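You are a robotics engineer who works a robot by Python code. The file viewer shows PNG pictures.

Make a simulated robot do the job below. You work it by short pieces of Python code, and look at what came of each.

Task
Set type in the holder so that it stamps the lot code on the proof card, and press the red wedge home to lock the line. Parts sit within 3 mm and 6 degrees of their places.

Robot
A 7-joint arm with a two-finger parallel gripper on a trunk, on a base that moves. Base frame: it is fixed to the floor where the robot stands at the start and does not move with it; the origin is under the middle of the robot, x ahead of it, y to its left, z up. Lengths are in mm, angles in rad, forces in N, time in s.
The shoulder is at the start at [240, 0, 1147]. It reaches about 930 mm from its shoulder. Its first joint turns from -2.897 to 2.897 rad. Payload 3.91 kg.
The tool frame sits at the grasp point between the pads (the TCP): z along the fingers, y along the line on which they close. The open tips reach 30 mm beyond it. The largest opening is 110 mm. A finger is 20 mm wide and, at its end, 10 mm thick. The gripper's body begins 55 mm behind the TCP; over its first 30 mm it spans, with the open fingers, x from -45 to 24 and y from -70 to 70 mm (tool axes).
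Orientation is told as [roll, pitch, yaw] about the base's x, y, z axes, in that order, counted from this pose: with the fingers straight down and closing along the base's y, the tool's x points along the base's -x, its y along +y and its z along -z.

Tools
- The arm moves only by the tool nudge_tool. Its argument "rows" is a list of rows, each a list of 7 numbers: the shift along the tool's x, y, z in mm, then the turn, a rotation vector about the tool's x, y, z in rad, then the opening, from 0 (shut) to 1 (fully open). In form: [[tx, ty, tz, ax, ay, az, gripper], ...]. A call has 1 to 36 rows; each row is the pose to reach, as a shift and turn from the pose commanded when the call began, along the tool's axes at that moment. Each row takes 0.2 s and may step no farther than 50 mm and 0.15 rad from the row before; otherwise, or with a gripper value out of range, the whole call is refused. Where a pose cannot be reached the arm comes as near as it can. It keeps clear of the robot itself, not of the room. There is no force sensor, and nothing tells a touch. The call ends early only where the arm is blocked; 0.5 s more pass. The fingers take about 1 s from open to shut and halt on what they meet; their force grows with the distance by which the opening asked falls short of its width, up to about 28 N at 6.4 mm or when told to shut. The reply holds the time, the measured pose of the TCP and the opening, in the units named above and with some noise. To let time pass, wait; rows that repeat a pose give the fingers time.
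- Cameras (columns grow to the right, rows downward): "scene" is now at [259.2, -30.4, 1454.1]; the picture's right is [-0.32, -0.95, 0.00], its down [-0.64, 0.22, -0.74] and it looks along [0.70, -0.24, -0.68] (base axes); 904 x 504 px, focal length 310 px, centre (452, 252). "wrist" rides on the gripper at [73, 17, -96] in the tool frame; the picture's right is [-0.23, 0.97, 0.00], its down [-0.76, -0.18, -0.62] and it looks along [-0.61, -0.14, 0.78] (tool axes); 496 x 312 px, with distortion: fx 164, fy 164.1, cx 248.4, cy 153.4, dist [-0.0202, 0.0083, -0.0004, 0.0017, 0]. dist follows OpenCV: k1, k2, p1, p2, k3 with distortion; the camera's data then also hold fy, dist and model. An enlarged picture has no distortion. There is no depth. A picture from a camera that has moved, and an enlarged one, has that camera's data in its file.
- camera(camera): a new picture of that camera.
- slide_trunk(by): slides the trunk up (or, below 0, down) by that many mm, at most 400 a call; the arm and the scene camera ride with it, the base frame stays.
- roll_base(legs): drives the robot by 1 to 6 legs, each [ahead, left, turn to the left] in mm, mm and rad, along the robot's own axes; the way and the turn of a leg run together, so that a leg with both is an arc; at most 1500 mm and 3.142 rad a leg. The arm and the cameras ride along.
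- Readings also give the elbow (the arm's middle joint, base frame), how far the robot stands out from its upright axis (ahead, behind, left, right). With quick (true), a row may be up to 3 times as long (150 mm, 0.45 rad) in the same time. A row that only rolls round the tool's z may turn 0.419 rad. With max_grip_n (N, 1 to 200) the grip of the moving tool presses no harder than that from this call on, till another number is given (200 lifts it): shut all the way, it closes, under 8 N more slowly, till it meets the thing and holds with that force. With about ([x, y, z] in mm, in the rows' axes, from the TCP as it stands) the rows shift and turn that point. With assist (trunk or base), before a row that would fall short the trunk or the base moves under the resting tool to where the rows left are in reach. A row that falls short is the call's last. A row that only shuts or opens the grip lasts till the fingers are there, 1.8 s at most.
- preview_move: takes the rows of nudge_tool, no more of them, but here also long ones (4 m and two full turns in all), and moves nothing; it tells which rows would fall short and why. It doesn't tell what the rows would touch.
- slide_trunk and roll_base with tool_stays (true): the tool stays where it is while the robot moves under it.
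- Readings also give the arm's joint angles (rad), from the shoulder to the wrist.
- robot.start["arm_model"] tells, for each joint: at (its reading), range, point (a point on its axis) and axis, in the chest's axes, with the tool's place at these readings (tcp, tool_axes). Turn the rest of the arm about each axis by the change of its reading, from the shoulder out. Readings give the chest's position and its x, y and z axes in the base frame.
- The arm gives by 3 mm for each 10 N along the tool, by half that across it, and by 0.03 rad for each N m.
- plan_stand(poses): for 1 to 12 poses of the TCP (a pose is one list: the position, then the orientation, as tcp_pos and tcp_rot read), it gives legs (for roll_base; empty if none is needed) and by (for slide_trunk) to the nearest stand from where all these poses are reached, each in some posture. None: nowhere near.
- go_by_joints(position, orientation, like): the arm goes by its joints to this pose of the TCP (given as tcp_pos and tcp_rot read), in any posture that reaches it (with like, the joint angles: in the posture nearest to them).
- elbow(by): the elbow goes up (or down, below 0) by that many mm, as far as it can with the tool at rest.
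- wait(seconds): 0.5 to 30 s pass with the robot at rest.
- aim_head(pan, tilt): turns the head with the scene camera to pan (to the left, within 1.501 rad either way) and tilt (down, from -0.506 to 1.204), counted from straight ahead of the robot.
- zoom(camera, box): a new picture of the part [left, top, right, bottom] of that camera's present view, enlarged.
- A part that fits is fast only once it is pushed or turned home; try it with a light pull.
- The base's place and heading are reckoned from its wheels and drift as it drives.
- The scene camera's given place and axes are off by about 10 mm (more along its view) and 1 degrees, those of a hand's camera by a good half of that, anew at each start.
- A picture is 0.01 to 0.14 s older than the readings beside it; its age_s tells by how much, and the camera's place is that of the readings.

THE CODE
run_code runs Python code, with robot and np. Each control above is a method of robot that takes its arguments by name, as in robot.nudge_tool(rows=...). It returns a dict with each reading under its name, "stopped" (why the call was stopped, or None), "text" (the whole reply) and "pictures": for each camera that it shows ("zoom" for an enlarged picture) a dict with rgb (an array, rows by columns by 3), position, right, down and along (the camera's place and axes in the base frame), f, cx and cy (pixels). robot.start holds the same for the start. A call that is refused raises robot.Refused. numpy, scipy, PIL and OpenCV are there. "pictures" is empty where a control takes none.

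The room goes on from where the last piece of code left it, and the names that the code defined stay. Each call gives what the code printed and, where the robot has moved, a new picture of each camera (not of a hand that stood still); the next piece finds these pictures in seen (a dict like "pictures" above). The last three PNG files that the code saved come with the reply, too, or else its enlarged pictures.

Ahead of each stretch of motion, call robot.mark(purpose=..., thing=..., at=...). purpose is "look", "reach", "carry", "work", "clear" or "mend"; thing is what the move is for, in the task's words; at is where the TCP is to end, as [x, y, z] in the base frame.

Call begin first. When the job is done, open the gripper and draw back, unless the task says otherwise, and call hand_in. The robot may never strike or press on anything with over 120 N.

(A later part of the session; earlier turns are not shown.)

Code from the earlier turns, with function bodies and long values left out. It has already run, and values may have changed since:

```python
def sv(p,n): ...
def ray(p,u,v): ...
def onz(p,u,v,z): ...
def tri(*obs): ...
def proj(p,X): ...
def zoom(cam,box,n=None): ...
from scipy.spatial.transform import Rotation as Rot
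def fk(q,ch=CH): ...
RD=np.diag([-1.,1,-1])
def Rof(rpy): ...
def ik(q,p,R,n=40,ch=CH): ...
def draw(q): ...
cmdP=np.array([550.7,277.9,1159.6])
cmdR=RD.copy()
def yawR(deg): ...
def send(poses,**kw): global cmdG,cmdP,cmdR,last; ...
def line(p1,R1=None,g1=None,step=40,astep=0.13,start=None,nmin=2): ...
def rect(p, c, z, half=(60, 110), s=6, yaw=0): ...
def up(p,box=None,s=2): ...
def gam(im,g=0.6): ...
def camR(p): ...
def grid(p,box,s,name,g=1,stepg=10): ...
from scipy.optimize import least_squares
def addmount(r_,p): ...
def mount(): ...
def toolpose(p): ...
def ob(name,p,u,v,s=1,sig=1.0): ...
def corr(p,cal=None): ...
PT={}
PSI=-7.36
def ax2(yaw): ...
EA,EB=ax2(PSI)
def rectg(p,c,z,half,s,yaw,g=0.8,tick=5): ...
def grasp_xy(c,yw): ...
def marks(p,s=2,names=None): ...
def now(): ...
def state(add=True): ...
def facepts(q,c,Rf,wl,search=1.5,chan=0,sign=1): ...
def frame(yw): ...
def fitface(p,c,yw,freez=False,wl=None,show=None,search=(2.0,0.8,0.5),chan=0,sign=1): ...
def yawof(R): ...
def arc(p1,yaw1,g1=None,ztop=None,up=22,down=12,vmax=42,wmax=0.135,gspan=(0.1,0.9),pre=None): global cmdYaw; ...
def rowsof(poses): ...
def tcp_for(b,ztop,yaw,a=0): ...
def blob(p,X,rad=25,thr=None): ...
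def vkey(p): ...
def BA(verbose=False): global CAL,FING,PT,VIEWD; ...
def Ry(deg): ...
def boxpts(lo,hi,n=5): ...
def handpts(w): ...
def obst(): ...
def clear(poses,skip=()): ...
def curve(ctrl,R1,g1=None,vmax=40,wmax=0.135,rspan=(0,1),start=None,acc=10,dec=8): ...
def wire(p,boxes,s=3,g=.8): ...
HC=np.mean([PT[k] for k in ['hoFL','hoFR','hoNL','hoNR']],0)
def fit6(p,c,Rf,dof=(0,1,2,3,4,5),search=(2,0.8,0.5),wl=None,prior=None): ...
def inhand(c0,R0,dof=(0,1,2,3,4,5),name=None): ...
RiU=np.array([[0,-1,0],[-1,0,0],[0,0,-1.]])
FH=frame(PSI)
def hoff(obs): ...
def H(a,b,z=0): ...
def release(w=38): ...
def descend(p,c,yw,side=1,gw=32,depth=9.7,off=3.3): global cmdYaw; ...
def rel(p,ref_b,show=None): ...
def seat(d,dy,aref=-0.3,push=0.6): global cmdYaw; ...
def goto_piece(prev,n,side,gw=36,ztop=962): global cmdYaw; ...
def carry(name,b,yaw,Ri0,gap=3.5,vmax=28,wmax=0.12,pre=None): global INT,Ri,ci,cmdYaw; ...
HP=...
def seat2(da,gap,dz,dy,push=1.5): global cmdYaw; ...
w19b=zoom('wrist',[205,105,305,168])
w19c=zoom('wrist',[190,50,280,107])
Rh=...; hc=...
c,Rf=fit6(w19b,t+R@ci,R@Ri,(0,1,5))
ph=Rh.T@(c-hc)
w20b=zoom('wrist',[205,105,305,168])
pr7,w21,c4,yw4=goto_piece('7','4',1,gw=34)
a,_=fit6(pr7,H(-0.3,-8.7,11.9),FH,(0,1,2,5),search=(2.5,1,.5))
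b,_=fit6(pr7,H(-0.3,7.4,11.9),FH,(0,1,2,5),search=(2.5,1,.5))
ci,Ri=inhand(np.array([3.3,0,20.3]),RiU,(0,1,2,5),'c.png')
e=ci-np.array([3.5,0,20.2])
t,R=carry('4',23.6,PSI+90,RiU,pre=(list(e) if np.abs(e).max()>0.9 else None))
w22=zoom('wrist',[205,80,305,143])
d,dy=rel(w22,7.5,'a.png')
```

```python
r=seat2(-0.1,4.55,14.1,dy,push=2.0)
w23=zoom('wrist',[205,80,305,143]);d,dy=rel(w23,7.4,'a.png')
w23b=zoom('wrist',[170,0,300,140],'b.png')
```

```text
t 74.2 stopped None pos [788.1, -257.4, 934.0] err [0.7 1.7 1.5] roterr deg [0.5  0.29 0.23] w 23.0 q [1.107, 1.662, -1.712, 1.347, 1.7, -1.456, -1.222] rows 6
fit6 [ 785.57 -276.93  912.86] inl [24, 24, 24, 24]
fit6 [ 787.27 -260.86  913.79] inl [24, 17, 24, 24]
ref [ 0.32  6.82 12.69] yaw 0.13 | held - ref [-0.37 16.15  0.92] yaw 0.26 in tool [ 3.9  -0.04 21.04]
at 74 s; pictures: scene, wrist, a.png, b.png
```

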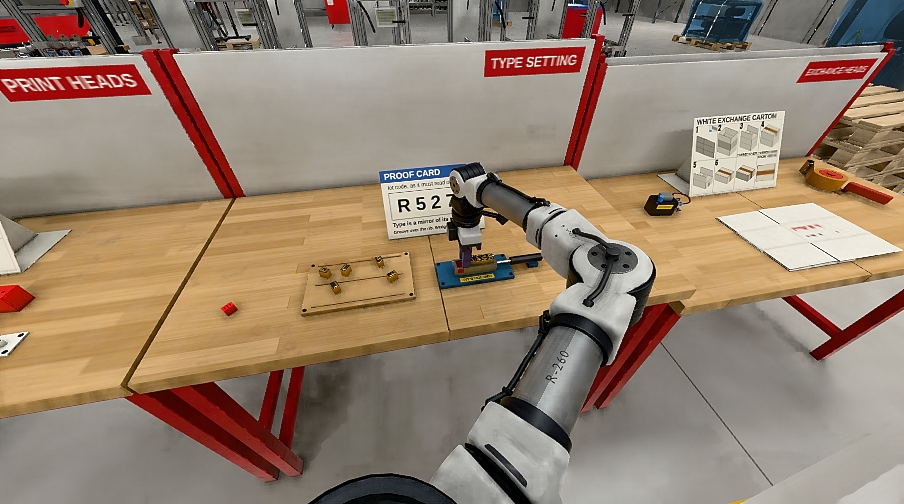

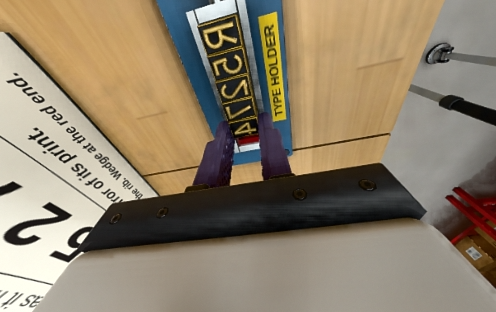

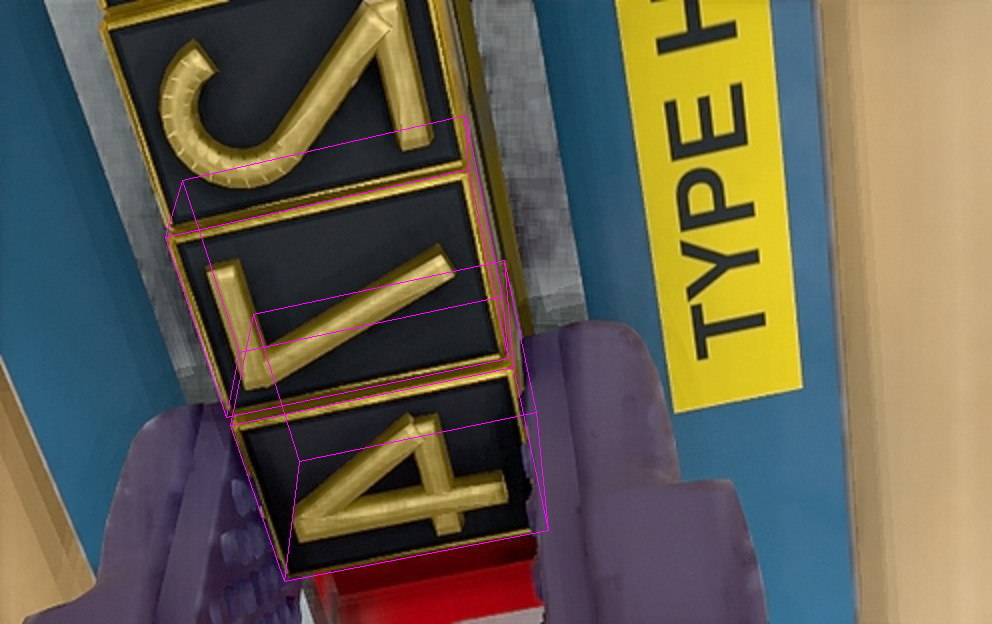

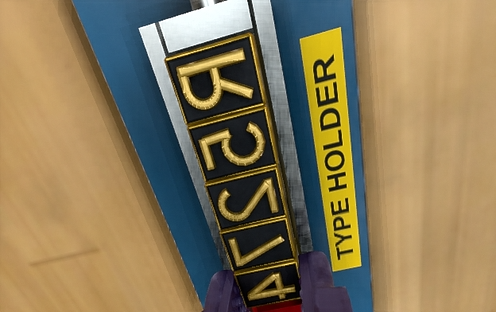

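```python
BS=dict(R=-40.85,five=-24.8,two=-8.7,seven=7.4,four=23.5)
def rawpx(X):
    p=now();return proj(corr(p),X)
def measure_line(names=BS):
    out={}
    for n in names:
        X=H(0,BS[n],11.9);u=rawpx(X)
        p=zoom('wrist',[max(0,u[0]-42),max(0,u[1]-27),max(0,u[0]-42)+84,max(0,u[1]-27)+54])
        try:
            c,Rf=fit6(p,X,FH,(0,1,2,5),search=(2.2,1,.5));out[n]=FH.T@(c-HC)
            print('   ',n,out[n].round(2),'yaw %.2f'%(yawof(Rf@RD)-PSI))
        except Exception as e: print(n,e)
    v=np.array(list(out.values()));print(np.diff(v,axis=0).round(2));return out
L=measure_line()
```

```text
fit6 [ 778.63 -324.38  913.3 ] inl [24, 24, 24, 24]
    R [ -0.49 -41.14  13.13] yaw 0.03
fit6 [ 780.68 -308.57  913.18] inl [24, 24, 24, 24]
    five [ -0.47 -25.19  13.01] yaw 0.05
fit6 [ 783.2  -292.83  913.17] inl [24, 24, 24, 24]
    two [ 0.01 -9.25 12.99] yaw 0.07
fit6 [ 785.51 -277.04  913.14] inl [24, 24, 24, 24]
    seven [ 0.27  6.7  12.97] yaw 0.12
fit6 [ 787.2  -261.04  914.06] inl [24, 13, 24, 24]
    four [-0.1  22.78 13.89] yaw 0.12
[[ 0.01 15.95 -0.12]
 [ 0.48 15.94 -0.02]
 [ 0.27 15.95 -0.03]
 [-0.38 16.08  0.92]]
at 74 s; pictures: 191_zoom.png, 193_zoom.png, 195_zoom.png
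```

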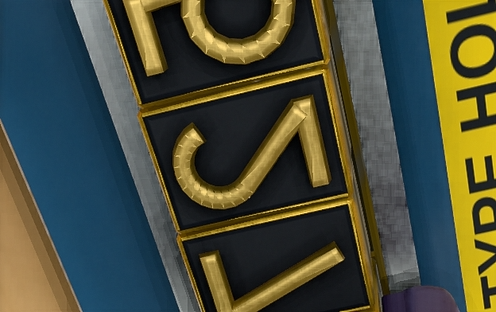

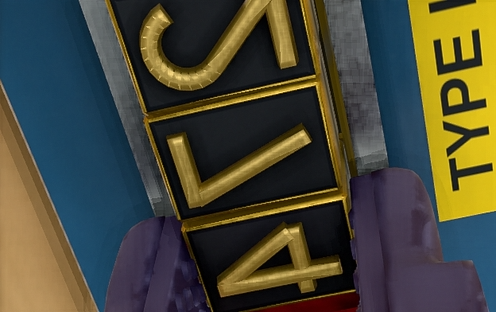

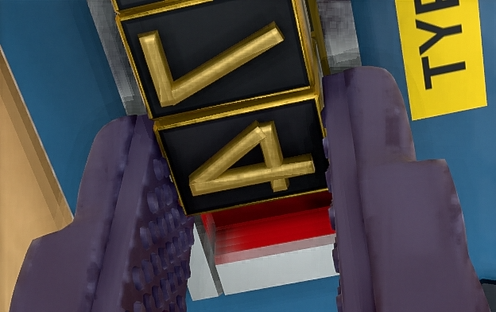

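```python
pp=cmdP+[0,0,-1.6]+0.5*EB
r=send([(pp,cmdR,0.0),(pp,cmdR,0.0),(pp,cmdR,36/110)])
L=measure_line()
zwg=zoom('scene',[205,292,255,324]);marks(zwg,1).save('a.png')
for k in ['wg1','wg2','wg3','wg4']: print(k,PT[k])
zoom('wrist',[200,90,300,165],'b.png');
```

```text
t 75.2 stopped None pos [786.8, -258.6, 931.9] err [-0.7 -0.   1. ] roterr deg [-0.14 -0.21  0.  ] w 36.0 q [1.112, 1.662, -1.716, 1.358, 1.688, -1.447, -1.215] rows 3
fit6 [ 779.12 -324.58  911.58] inl [24, 24, 24, 24]
    R [  0.03 -41.27  11.41] yaw 0.06
fit6 [ 781.15 -308.76  911.55] inl [24, 24, 24, 24]
    five [  0.01 -25.32  11.37] yaw 0.06
fit6 [ 783.65 -292.98  911.49] inl [24, 24, 24, 24]
    two [ 0.47 -9.35 11.32] yaw 0.11
fit6 [ 785.98 -277.11  911.4 ] inl [24, 24, 24, 24]
    seven [ 0.75  6.68 11.22] yaw 0.20
fit6 [ 787.75 -261.17  911.29] inl [24, 24, 24, 24]
    four [ 0.46 22.73 11.11] yaw 0.34
[[-0.01 15.95 -0.04]
 [ 0.46 15.97 -0.05]
 [ 0.28 16.03 -0.1 ]
 [-0.29 16.04 -0.11]]
wg1 [847.20724888 330.79664803 879.14260941]
wg2 [861.67908295 311.57392024 879.14260941]
wg3 [848.74720866 302.08218104 879.14260941]
wg4 [834.57406812 320.86539442 879.14260941]
at 75 s; pictures: scene, wrist, a.png, b.png
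```

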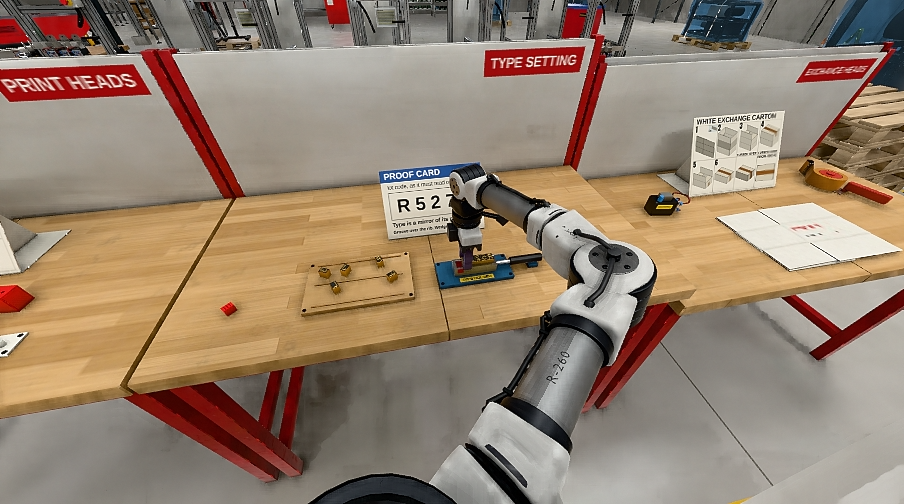

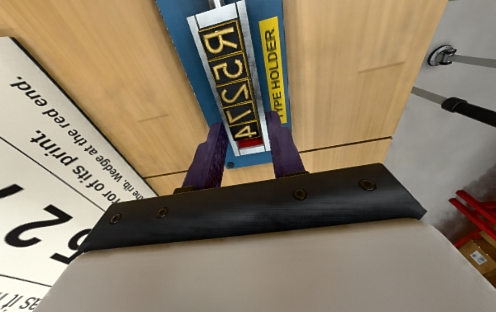

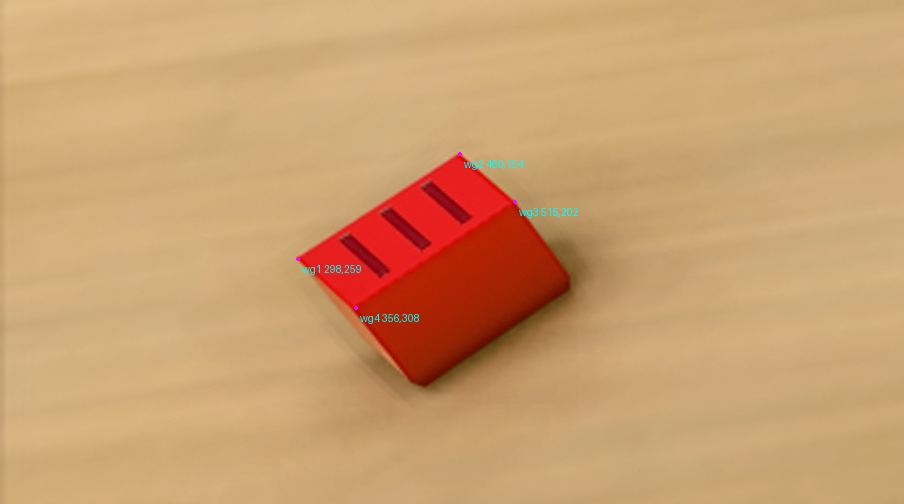

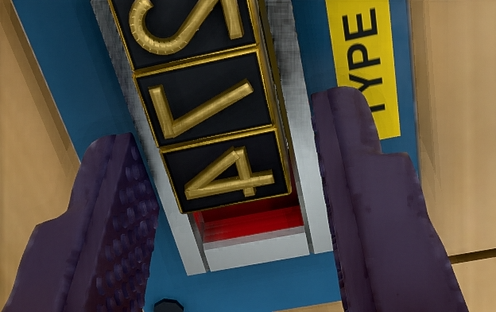

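```python
WC=np.mean([PT[k] for k in ['wg1','wg2','wg3','wg4']],0);WY=-53.0
g=grasp_xy(WC,WY)
path=arc([g[0],g[1],WC[2]+30+12],WY+90,g1=38/110,up=16,down=8,ztop=962,vmax=45)
pv=robot.preview_move(rows=rowsof(path))['text'];print(len(path),clear(path[2:]),pv)
assert pv=='every row is in reach'
robot.mark(purpose='reach',thing='red wedge',at=[float(g[0]),float(g[1]),float(WC[2]+30-7)])
r=send(path);cmdYaw=WY+90
t,R=state()
w24=zoom('wrist',[205,85,295,142]);marks(w24,3).save('a.png')
zoom('scene',[430,240,520,292],'b.png');
```

```text
18 {} every row is in reach
t 79.2 stopped None pos [849.2, 318.6, 922.6] err [-1.2  0.5  1.5] roterr deg [-0.11  0.06 -0.16] w 37.4 q [-0.079, 1.611, -1.745, 0.819, 1.716, -1.473, 0.243] rows 18
tool [850.01 318.05 920.7 ] err [-0.43 -0.08 -0.45] rot err deg [-0.19 -0.01 -0.07]
at 79 s; pictures: scene, wrist, a.png, b.png
```

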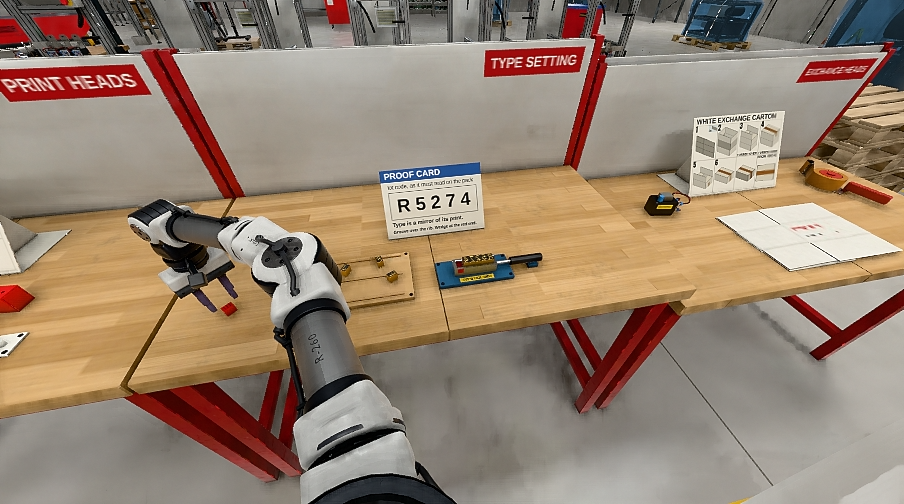

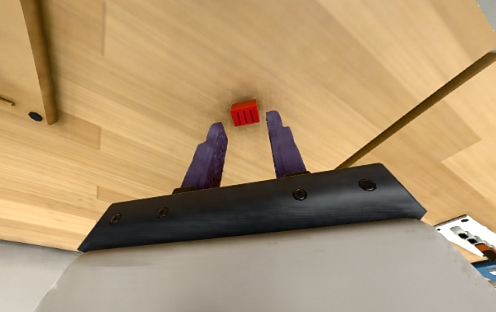

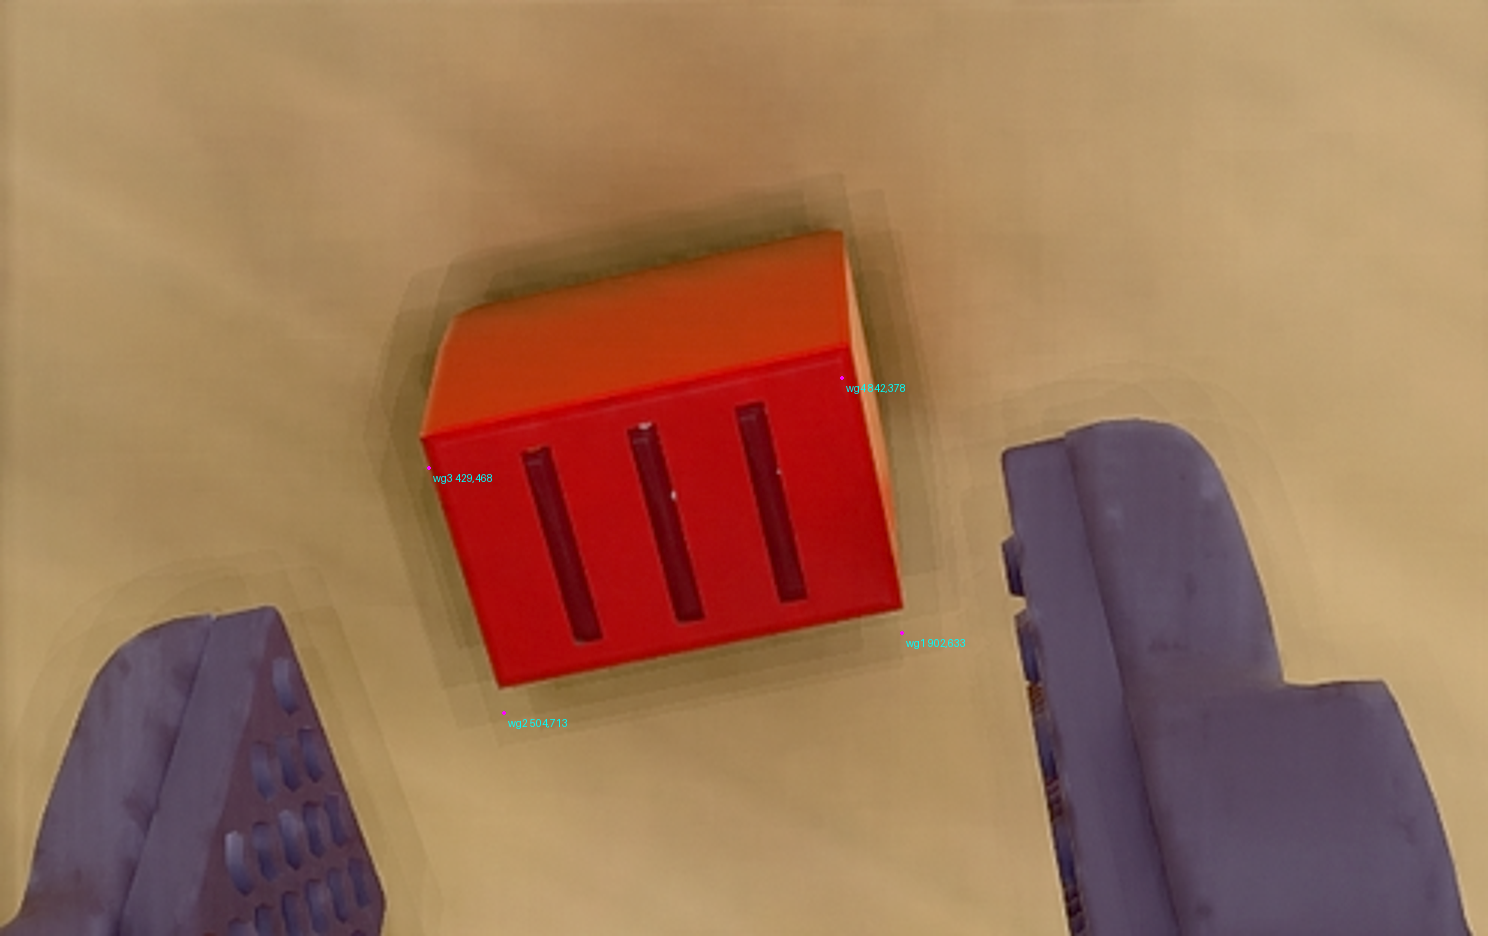

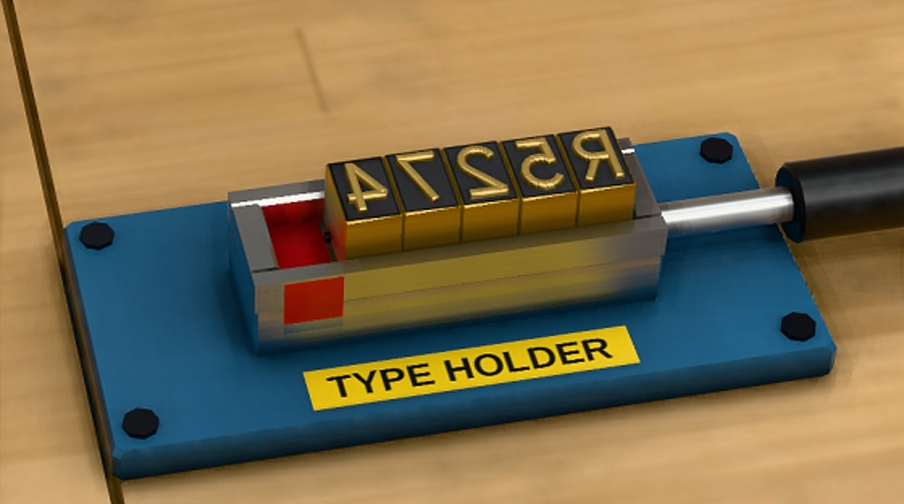

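```python
wc=[(902,607),(499,688),(421,437),(848,347)]
q=corr(w24)
for (u,v),(a,b) in zip(wc,[(298,259),(460,154),(515,202),(356,308)]): print(tri((q,u/3,v/3),(corr(zwg),a,b)))
for z in (877,878,879,880):
    X=np.array([onz(q,u/3,v/3,z) for u,v in wc]);print(z,X.mean(0).round(2),np.linalg.norm(X-np.roll(X,1,0),axis=1).round(2),np.degrees(np.arctan2(*(X[1]-X[0]+X[2]-X[3])[1::-1])).round(2))
def fitw(p,uv,c,yw,size=(23.9,16.0),s=3):
    q=corr(p);sg=np.array([[-1,1],[1,1],[1,-1],[-1,-1]])
    def f(x):
        a,b=ax2(x[3]);return np.concatenate([proj(q,x[:3]+a*k[0]*size[0]/2+b*k[1]*size[1]/2)-np.array(u)/s for k,u in zip(sg,uv) if u is not None])
    r=least_squares(f,np.r_[c,yw]);print('wedge',r.x.round(2),r.fun.round(1));return r.x[:3],r.x[3]
cw,yww=fitw(w24,wc,WC,WY)
t,R=toolpose(w24);print('in tool',R.T@(cw-t))
Fw=frame(yww)
for u,v in [(455,314),(841,230)]:
    o,d=ray(q,u/3,v/3);o=Fw.T@(o-cw);d=Fw.T@d
    for bb in (-8,-7): print((o+d*(bb-o[1])/d[1]).round(1),end=' ')
    print()
q=corr(zwg)
for u,v in [(410,381),(423,386),(570,287),(570,277)]:
    o,d=ray(q,u,v);o=Fw.T@(o-WC);d=Fw.T@d
    for bb in (-8,-7,-6): print((o+d*(bb-o[1])/d[1]).round(1),end=' ')
    print()
```

```text
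(array([844.6, 329.3, 881.8]), array([0.1, 0.1]))
(array([859. , 310.2, 881.5]), array([0.2, 0.2]))
(array([846.2, 300.8, 881.6]), array([0.2, 0.2]))
(array([832.2, 319.8, 881.3]), array([0.2, 0.2]))
877 [847.48 315.93 877.  ] [16.32 24.6  16.44 24.49] -53.36
878 [847.02 315.75 878.  ] [16.2  24.42 16.32 24.31] -53.36
879 [846.56 315.58 879.  ] [16.09 24.25 16.2  24.14] -53.36
880 [846.1 315.4 880. ] [15.97 24.08 16.09 23.97] -53.36
wedge [845.84 315.3  880.56 -53.35] [-0.2  0.3  0.2 -0.1 -0.   0.1  0.1 -0.3]
in tool [ 4.90823014  0.41969542 40.14616685]
[ 11.4  -8.  -17.1] [ 12.   -7.  -19.8] 
[-12.1  -8.  -16.9] [-12.   -7.  -19.6] 
[-12.2  -8.  -17.5] [-12.1  -7.  -18.4] [-12.   -6.  -19.3] 
[-11.3  -8.  -19.7] [-11.2  -7.  -20.6] [-11.1  -6.  -21.5] 
[ 11.   -8.  -19.7] [ 11.1  -7.  -20.6] [ 11.2  -6.  -21.5] 
[ 11.8  -8.  -18.1] [ 11.9  -7.  -18.9] [ 12.   -6.  -19.8]
at 79 s; pictures: none, as the robot has not moved
```

```python
r=descend(w24,cw,yww,side=1,gw=38,depth=8.5,off=3.3)
def wedge_corners(p,c,yw):
    I=np.asarray(p['rgb']).astype(float);q=corr(p)
    return I
w25=zoom('wrist',[205,95,295,152]);wire(w25,[(cw,frame(yww),[-12,-8,-20],[12,8,0])]).save('a.png')
t,R=state()
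```

```text
t 80.2 stopped None pos [849.3, 317.2, 902.7] err [ 0.4 -0.2  0.5] roterr deg [-0.21 -0.01  0.29] w 37.4 q [-0.08, 1.593, -1.775, 0.82, 1.724, -1.44, 0.243] rows 3
tool [850.04 318.32 902.26] err [1.11 0.96 0.06] rot err deg [-0.16 -0.12  0.25]
at 80 s; pictures: scene, wrist, a.png
```

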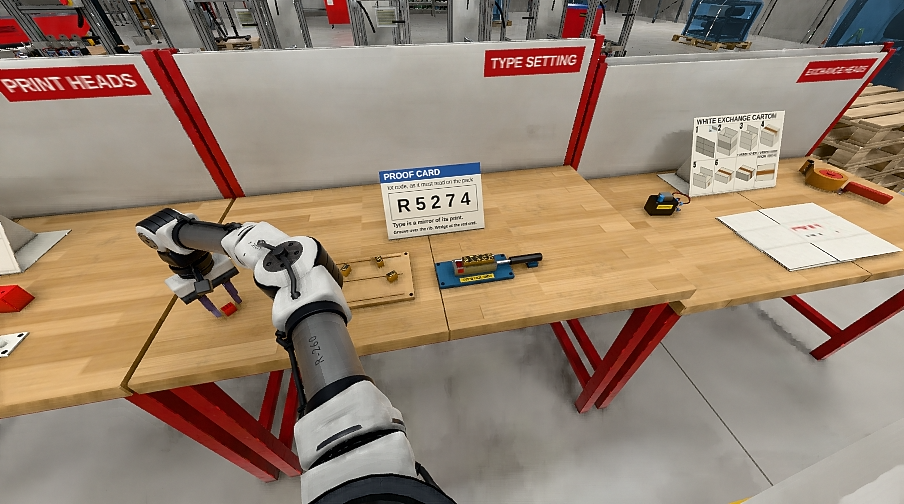

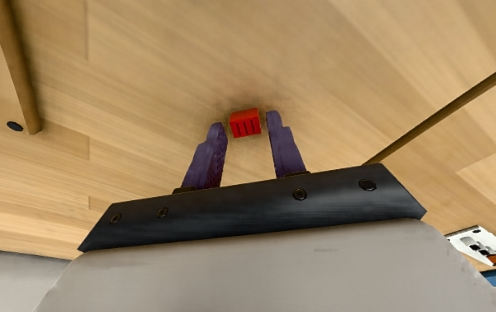

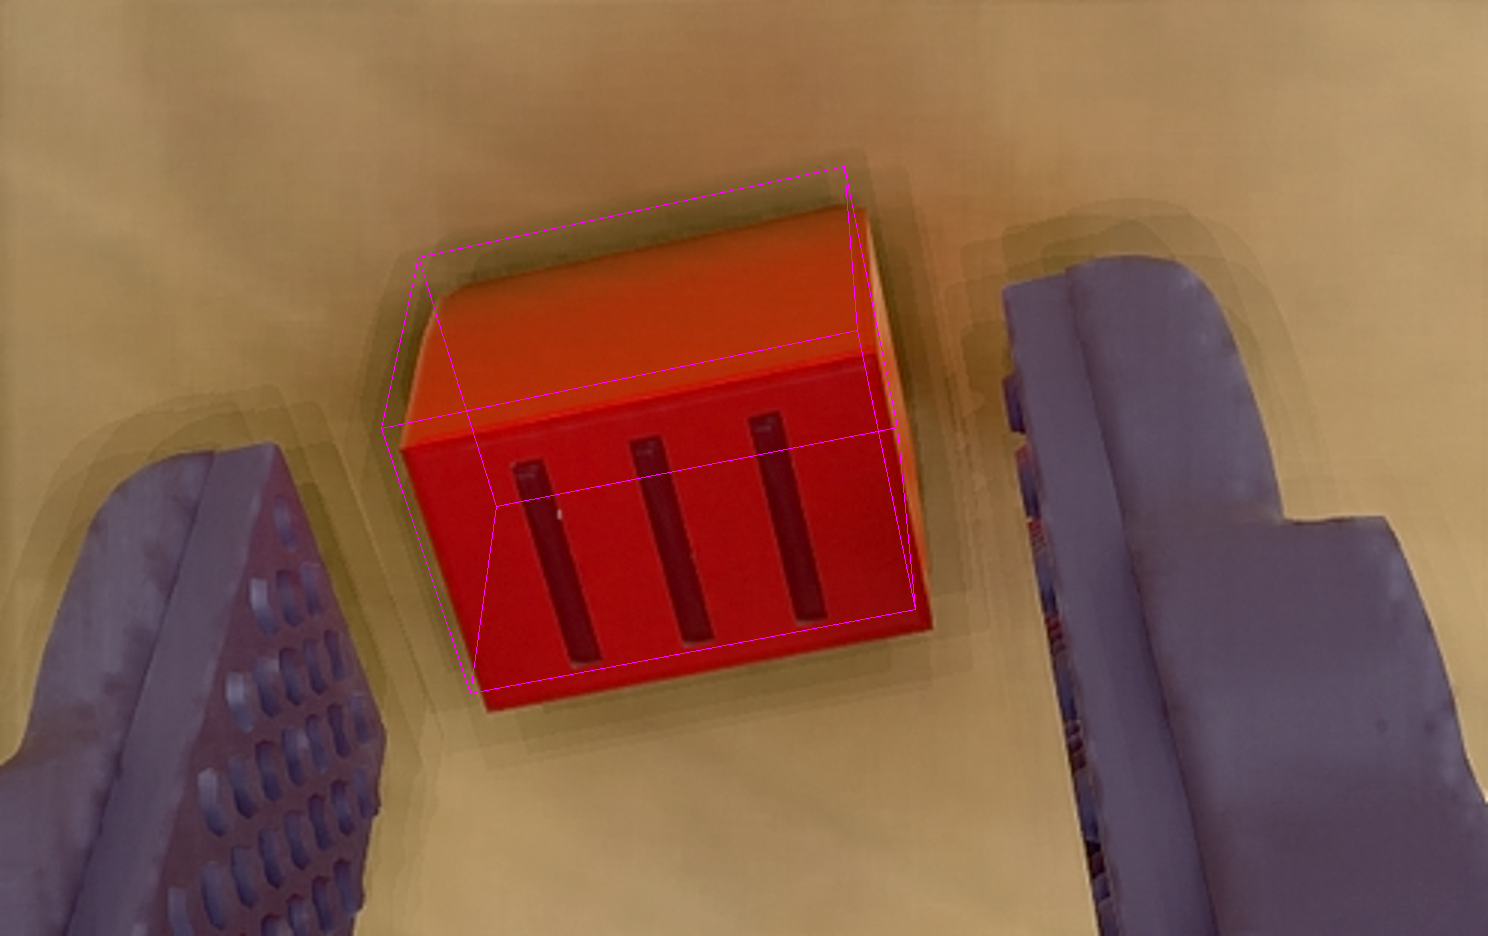

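```python
cw2,yw2_=fitw(w25,[(932,629),(487,712),(401,449),(876,353)],cw,yww);t,R=toolpose(w25);ci=R.T@(cw2-t);print('in tool',ci,yawof(R)-90-yw2_)
assert 2.6<ci[0]<4.8 and 20.3<ci[2]<22.6
r=send([(cmdP,cmdR,0.0)])
ci[1]=-0.1;INT=ci
p1=tcp_for(43.0,HC[2]+20+6,PSI+90)
path=arc(p1,PSI+90,up=25,down=12,ztop=p1[2]+18,vmax=30,wmax=0.1)
pv=robot.preview_move(rows=rowsof(path))['text'];print(len(path),p1,pv)
assert pv=='every row is in reach' and r['gripper_width']>21
robot.mark(purpose='carry',thing='red wedge',at=[float(x) for x in tcp_for(40.1,HC[2]+10,PSI+90)])
r=send(path);cmdYaw=PSI+90
t,R=state()
w26=zoom('wrist',[205,80,305,143]);wire(w26,[(t+R@ci,R@RiU,[-12,-8,-20],[12,8,0])]).save('a.png')
zoom('scene',[430,235,520,287],'b.png');
```

```text
wedge [846.22 316.46 881.17 -53.44] [-0.1  0.2  0.3  0.1 -0.1 -0.2 -0.1 -0.1]
in tool [ 4.16749641  0.88490272 21.08761942] 0.42563916837101345
t 80.9 stopped None pos [849.3, 317.2, 902.9] err [ 0.4 -0.2  0.7] roterr deg [-0.2  -0.22 -0.29] w 23.1 q [-0.08, 1.593, -1.775, 0.82, 1.724, -1.44, 0.251] rows 1
23 [ 790.32509732 -236.85503318  947.25937116] every row is in reach
t 86.0 stopped None pos [790.0, -237.0, 948.9] err [-0.3 -0.1  1.6] roterr deg [-0.33  0.1  -0.31] w 23.1 q [1.093, 1.676, -1.689, 1.388, 1.693, -1.478, -1.154] rows 23
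tool [ 789.91 -236.3   948.89] err [-0.41  0.56  1.63] rot err deg [-0.3   0.13 -0.38]
at 86 s; pictures: scene, wrist, a.png, b.png
```

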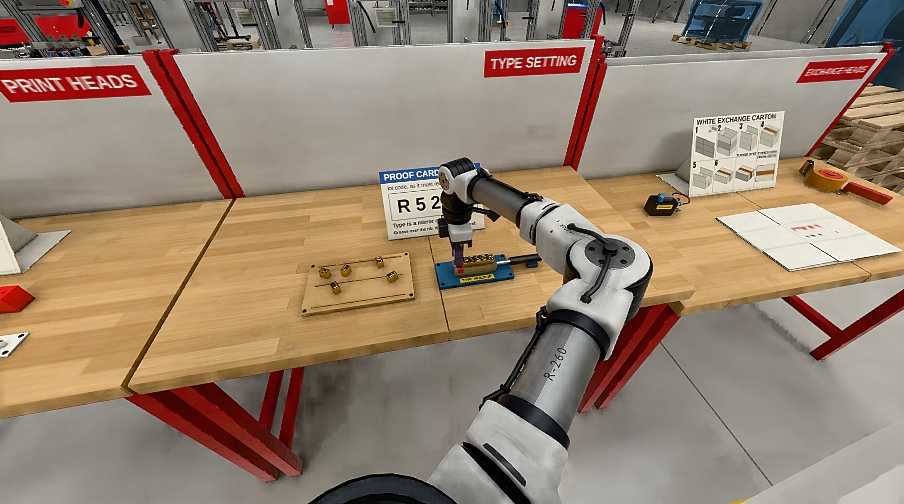

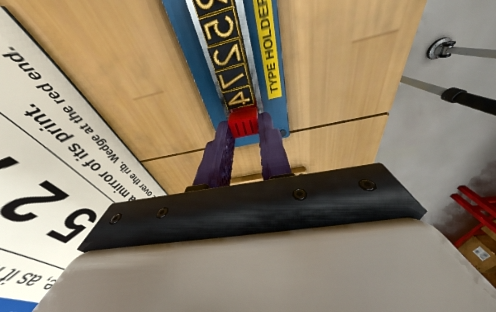

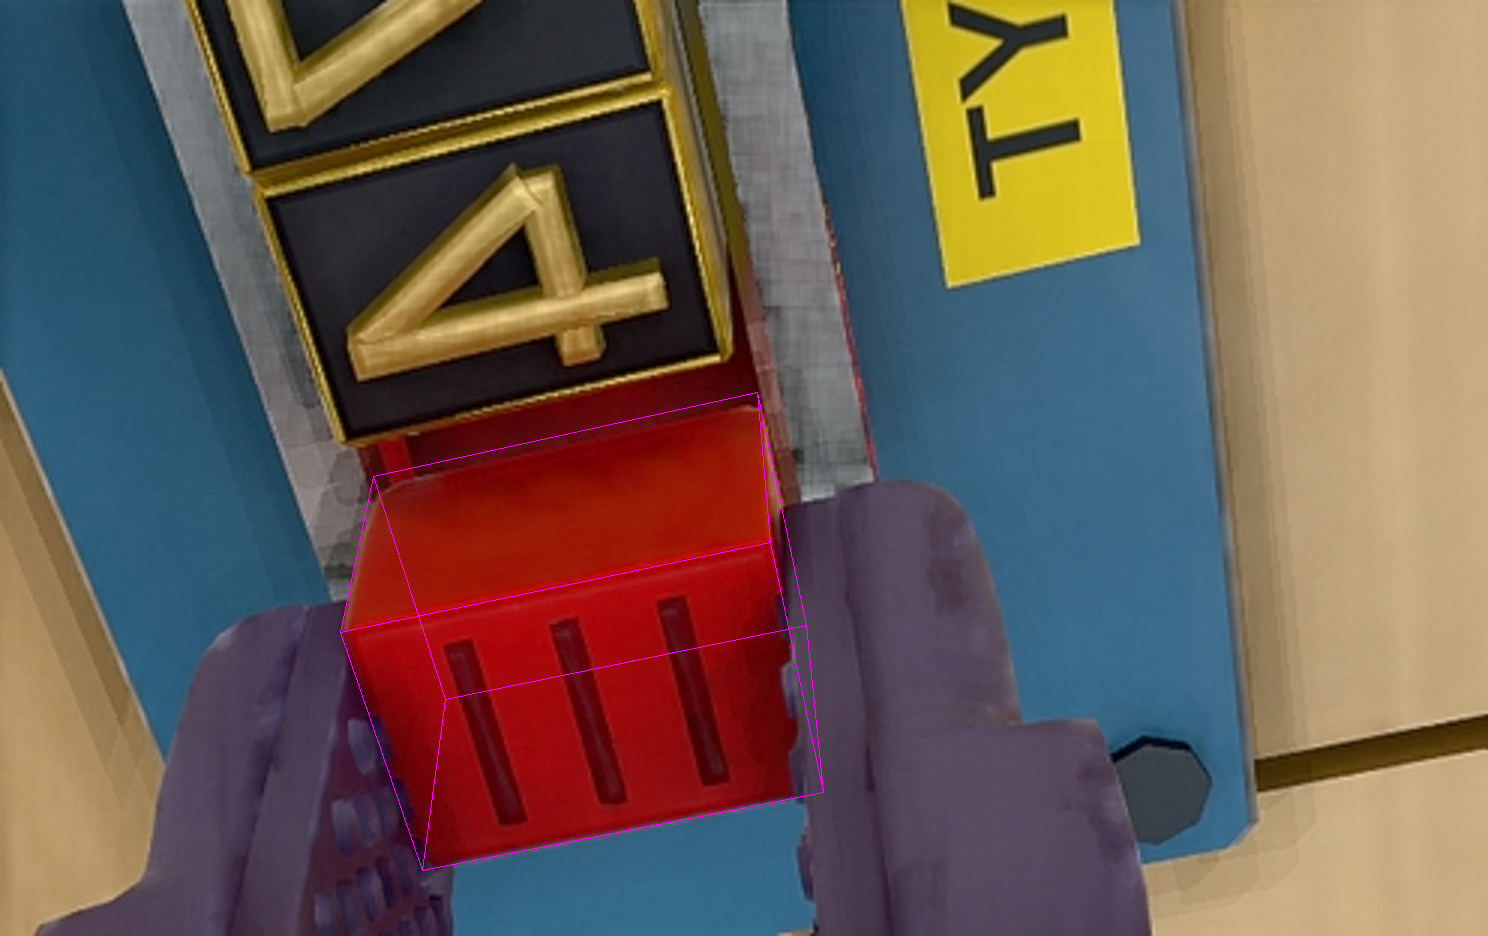

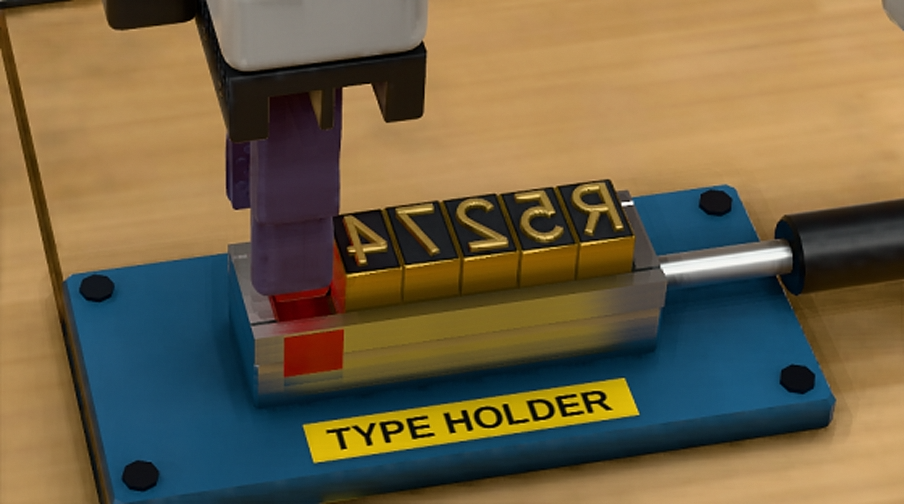

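```python
t,R=toolpose(w26)
c4h,R4=fit6(w26,H(0.1,23.15,11.9),FH,(0,1,2,5),search=(2.2,1,.5))
cwn=t+R@ci;d=FH.T@(cwn-c4h);dy=yawof(R)-90-PSI;print(FH.T@(c4h-HC),d,dy)
assert abs(d[0])<1.5 and 17<d[1]<23
da=-(d[0]+0.13);db=16.9-d[1];dz=d[2]+11.9-10.0
P0_=cmdP.copy();cmdYaw-=0.8*dy;Rk=yawR(cmdYaw)
pts=[(da,db*.7,-1.5),(da,db,-3.5)]
r=send([(P0_+FH@np.array(x),Rk,0.0) for x in pts])
w27=zoom('wrist',[205,80,305,143]);t,R=toolpose(w27)
c4h,R4=fit6(w27,H(0.1,23.15,11.9),FH,(0,1,2,5),search=(2.2,1,.5))
d=FH.T@(t+R@ci-c4h);dy=yawof(R)-90-PSI;print(d,dy)
wire(w27,[(t+R@ci,R@RiU,[-12,-8,-20],[12,8,0])],2).save('a.png')
```

```text
fit6 [ 787.5  -260.2   912.07] inl [24, 24, 24, 24]
[ 0.0901669  23.65124692 11.89592281] [-0.63231858 19.73538434 15.75780592] -0.37525407511364417
t 86.9 stopped None pos [789.8, -239.1, 945.7] err [-0.7  0.6  1.9] roterr deg [ 0.11 -0.01 -0.15] w 23.1 q [1.094, 1.695, -1.712, 1.379, 1.724, -1.456, -1.176] rows 2
fit6 [ 787.26 -261.23  912.88] inl [24, 24, 24, 24]
[ 0.20748016 16.81305049 11.85466864] 0.13944495891185316
at 87 s; pictures: scene, wrist, a.png
```

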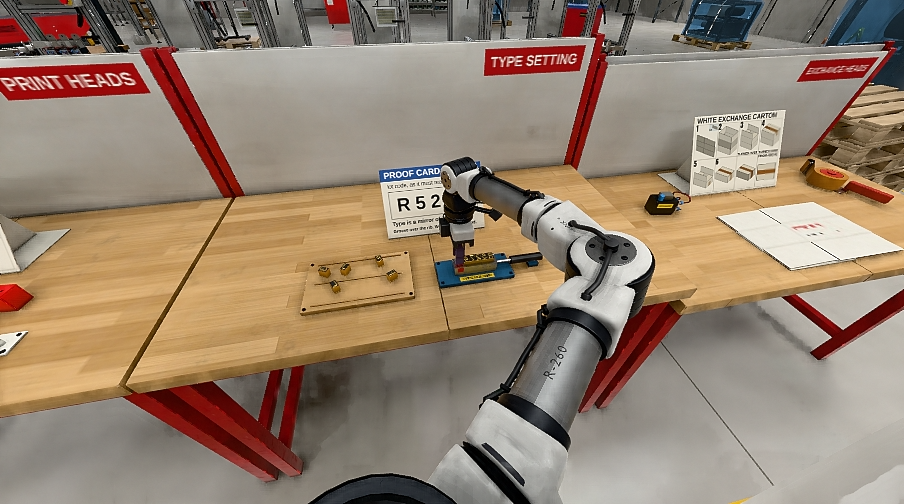

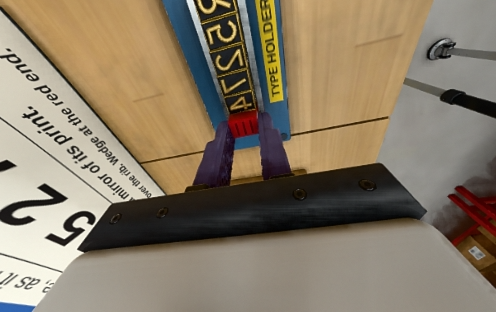

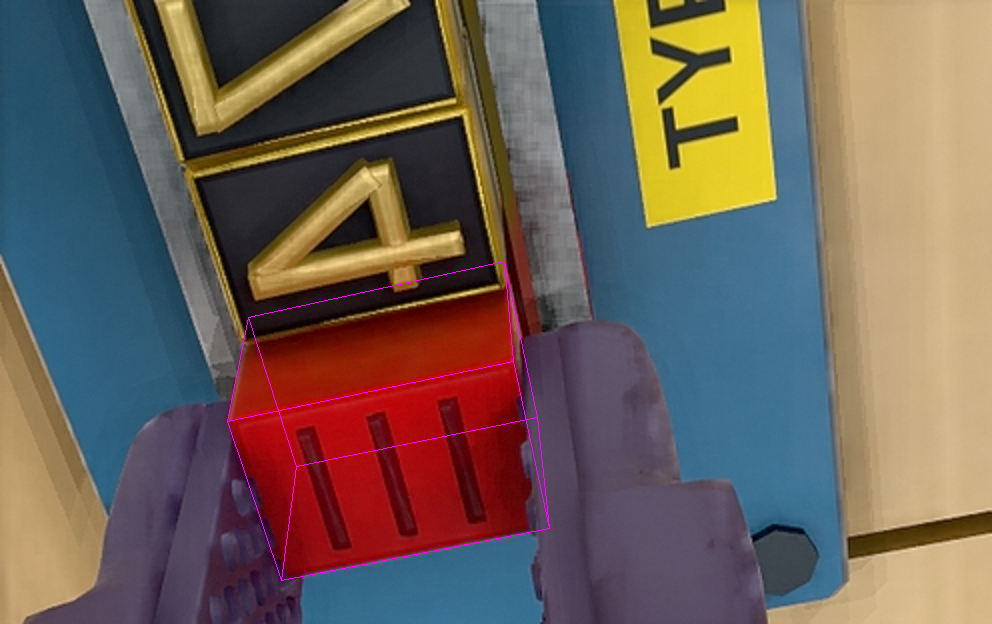

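```python
robot.mark(purpose='work',thing='red wedge: press home',at=[float(x) for x in cmdP+[0,0,-14]])
P0_=cmdP.copy()
r=send([(P0_+FH@np.array([-0.3,0.05,-z]),cmdR,0.0) for z in (3.5,7.5,11,13.3,14.8)])
def wcheck(name='a.png'):
    p=zoom('wrist',[205,90,305,153]);t,R=toolpose(p)
    c4h,R4=fit6(p,H(0.1,23.15,11.9),FH,(0,1,2,5),search=(2.2,1,.5))
    d=FH.T@(t+R@ci-c4h);print('hand-carried wedge - 4:',d.round(2),'top above rim %.2f'%(d[2]+11.9),'tips above rim %.2f'%(d[2]+11.9-(29.6-ci[2])))
    wire(p,[(t+R@ci,R@RiU,[-12,-8,0],[12,8,0])],3).save(name);return p,d
w28,d=wcheck()
zoom('scene',[430,235,520,287],'b.png');
```

```text
t 88.1 stopped None pos [790.6, -238.5, 931.8] err [0.4 1.1 2.8] roterr deg [ 0.1  -0.13 -0.15] w 23.1 q [1.093, 1.674, -1.721, 1.381, 1.703, -1.442, -1.175] rows 5
fit6 [ 787.29 -260.79  911.94] inl [24, 24, 24, 24]
hand-carried wedge - 4: [ 0.06 17.3   0.04] top above rim 11.94 tips above rim 3.43
at 88 s; pictures: scene, wrist, a.png, b.png
```

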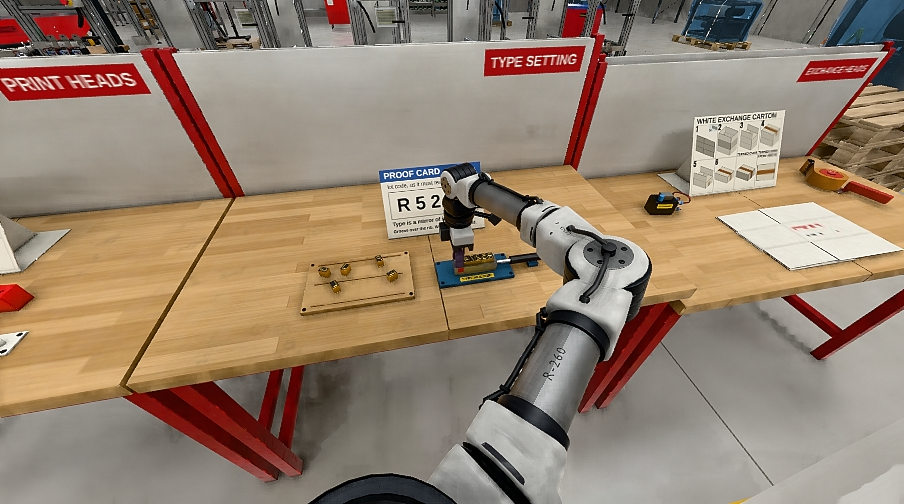

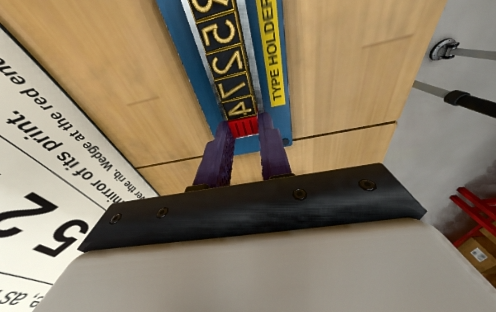

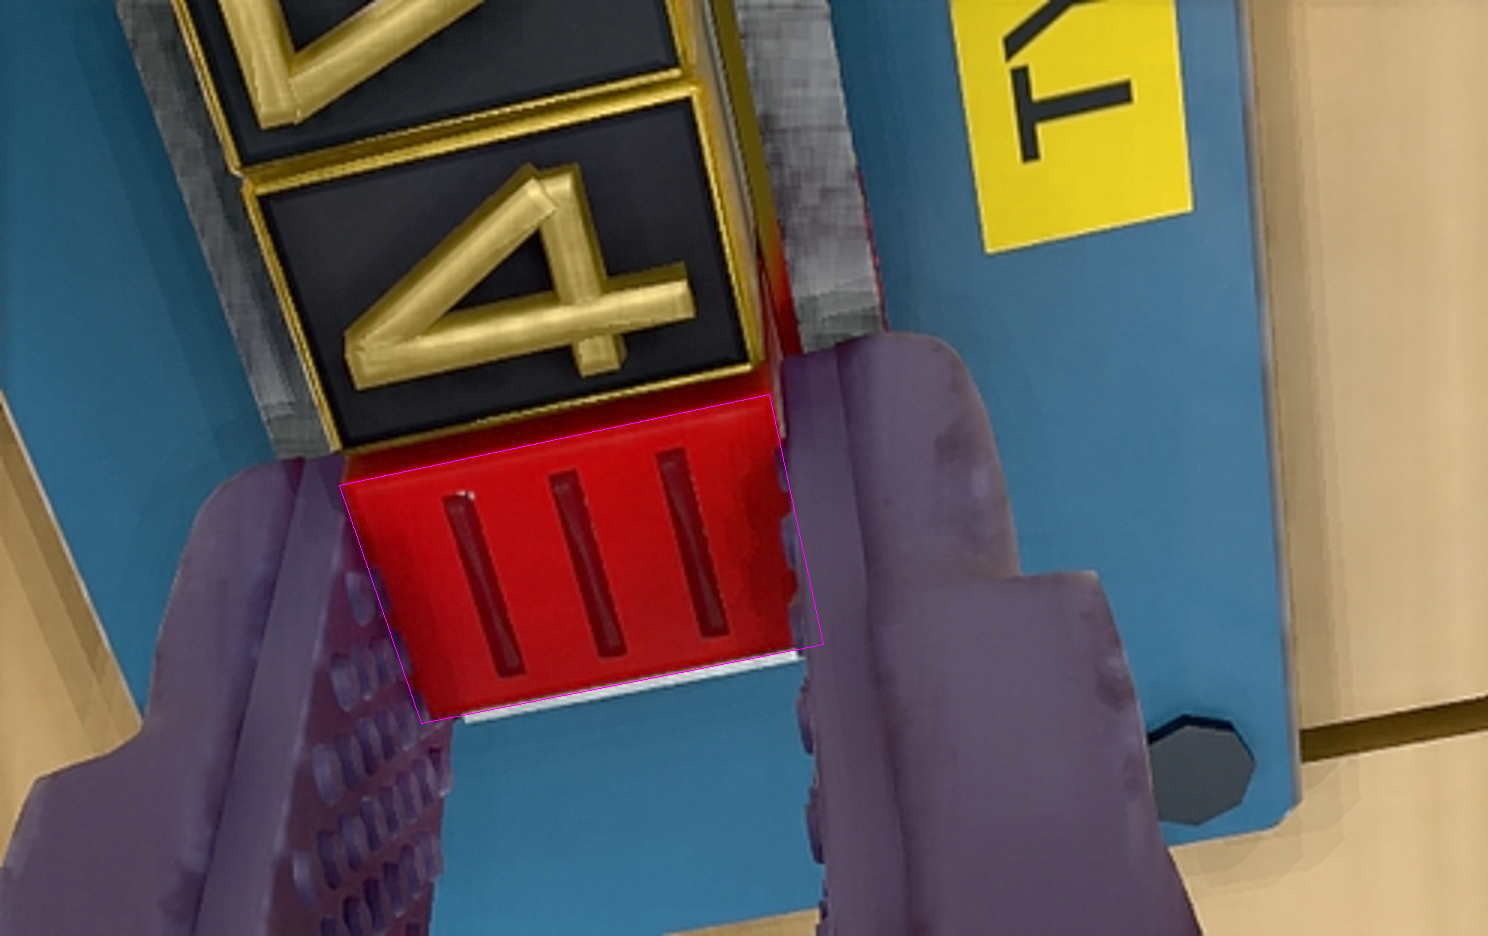

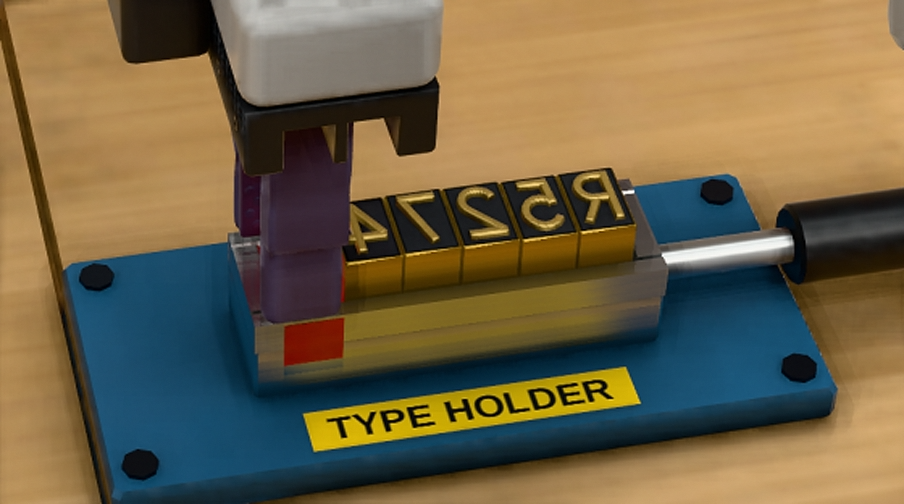

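```python
P0_=cmdP.copy()
r=send([(P0_+[0,0,-z],cmdR,0.0) for z in (2.5,5)])
w29,d=wcheck()
zoom('scene',[430,235,520,287],'b.png');
```

```text
t 88.7 stopped None pos [790.6, -238.5, 931.8] err [0.4 1.1 7.8] roterr deg [-0.01 -0.11 -0.15] w 23.1 q [1.089, 1.672, -1.719, 1.375, 1.703, -1.445, -1.176] rows 2
fit6 [ 787.28 -260.76  912.  ] inl [24, 24, 24, 24]
hand-carried wedge - 4: [ 0.09 17.34 -0.05] top above rim 11.85 tips above rim 3.34
at 89 s; pictures: scene, wrist, a.png, b.png
```

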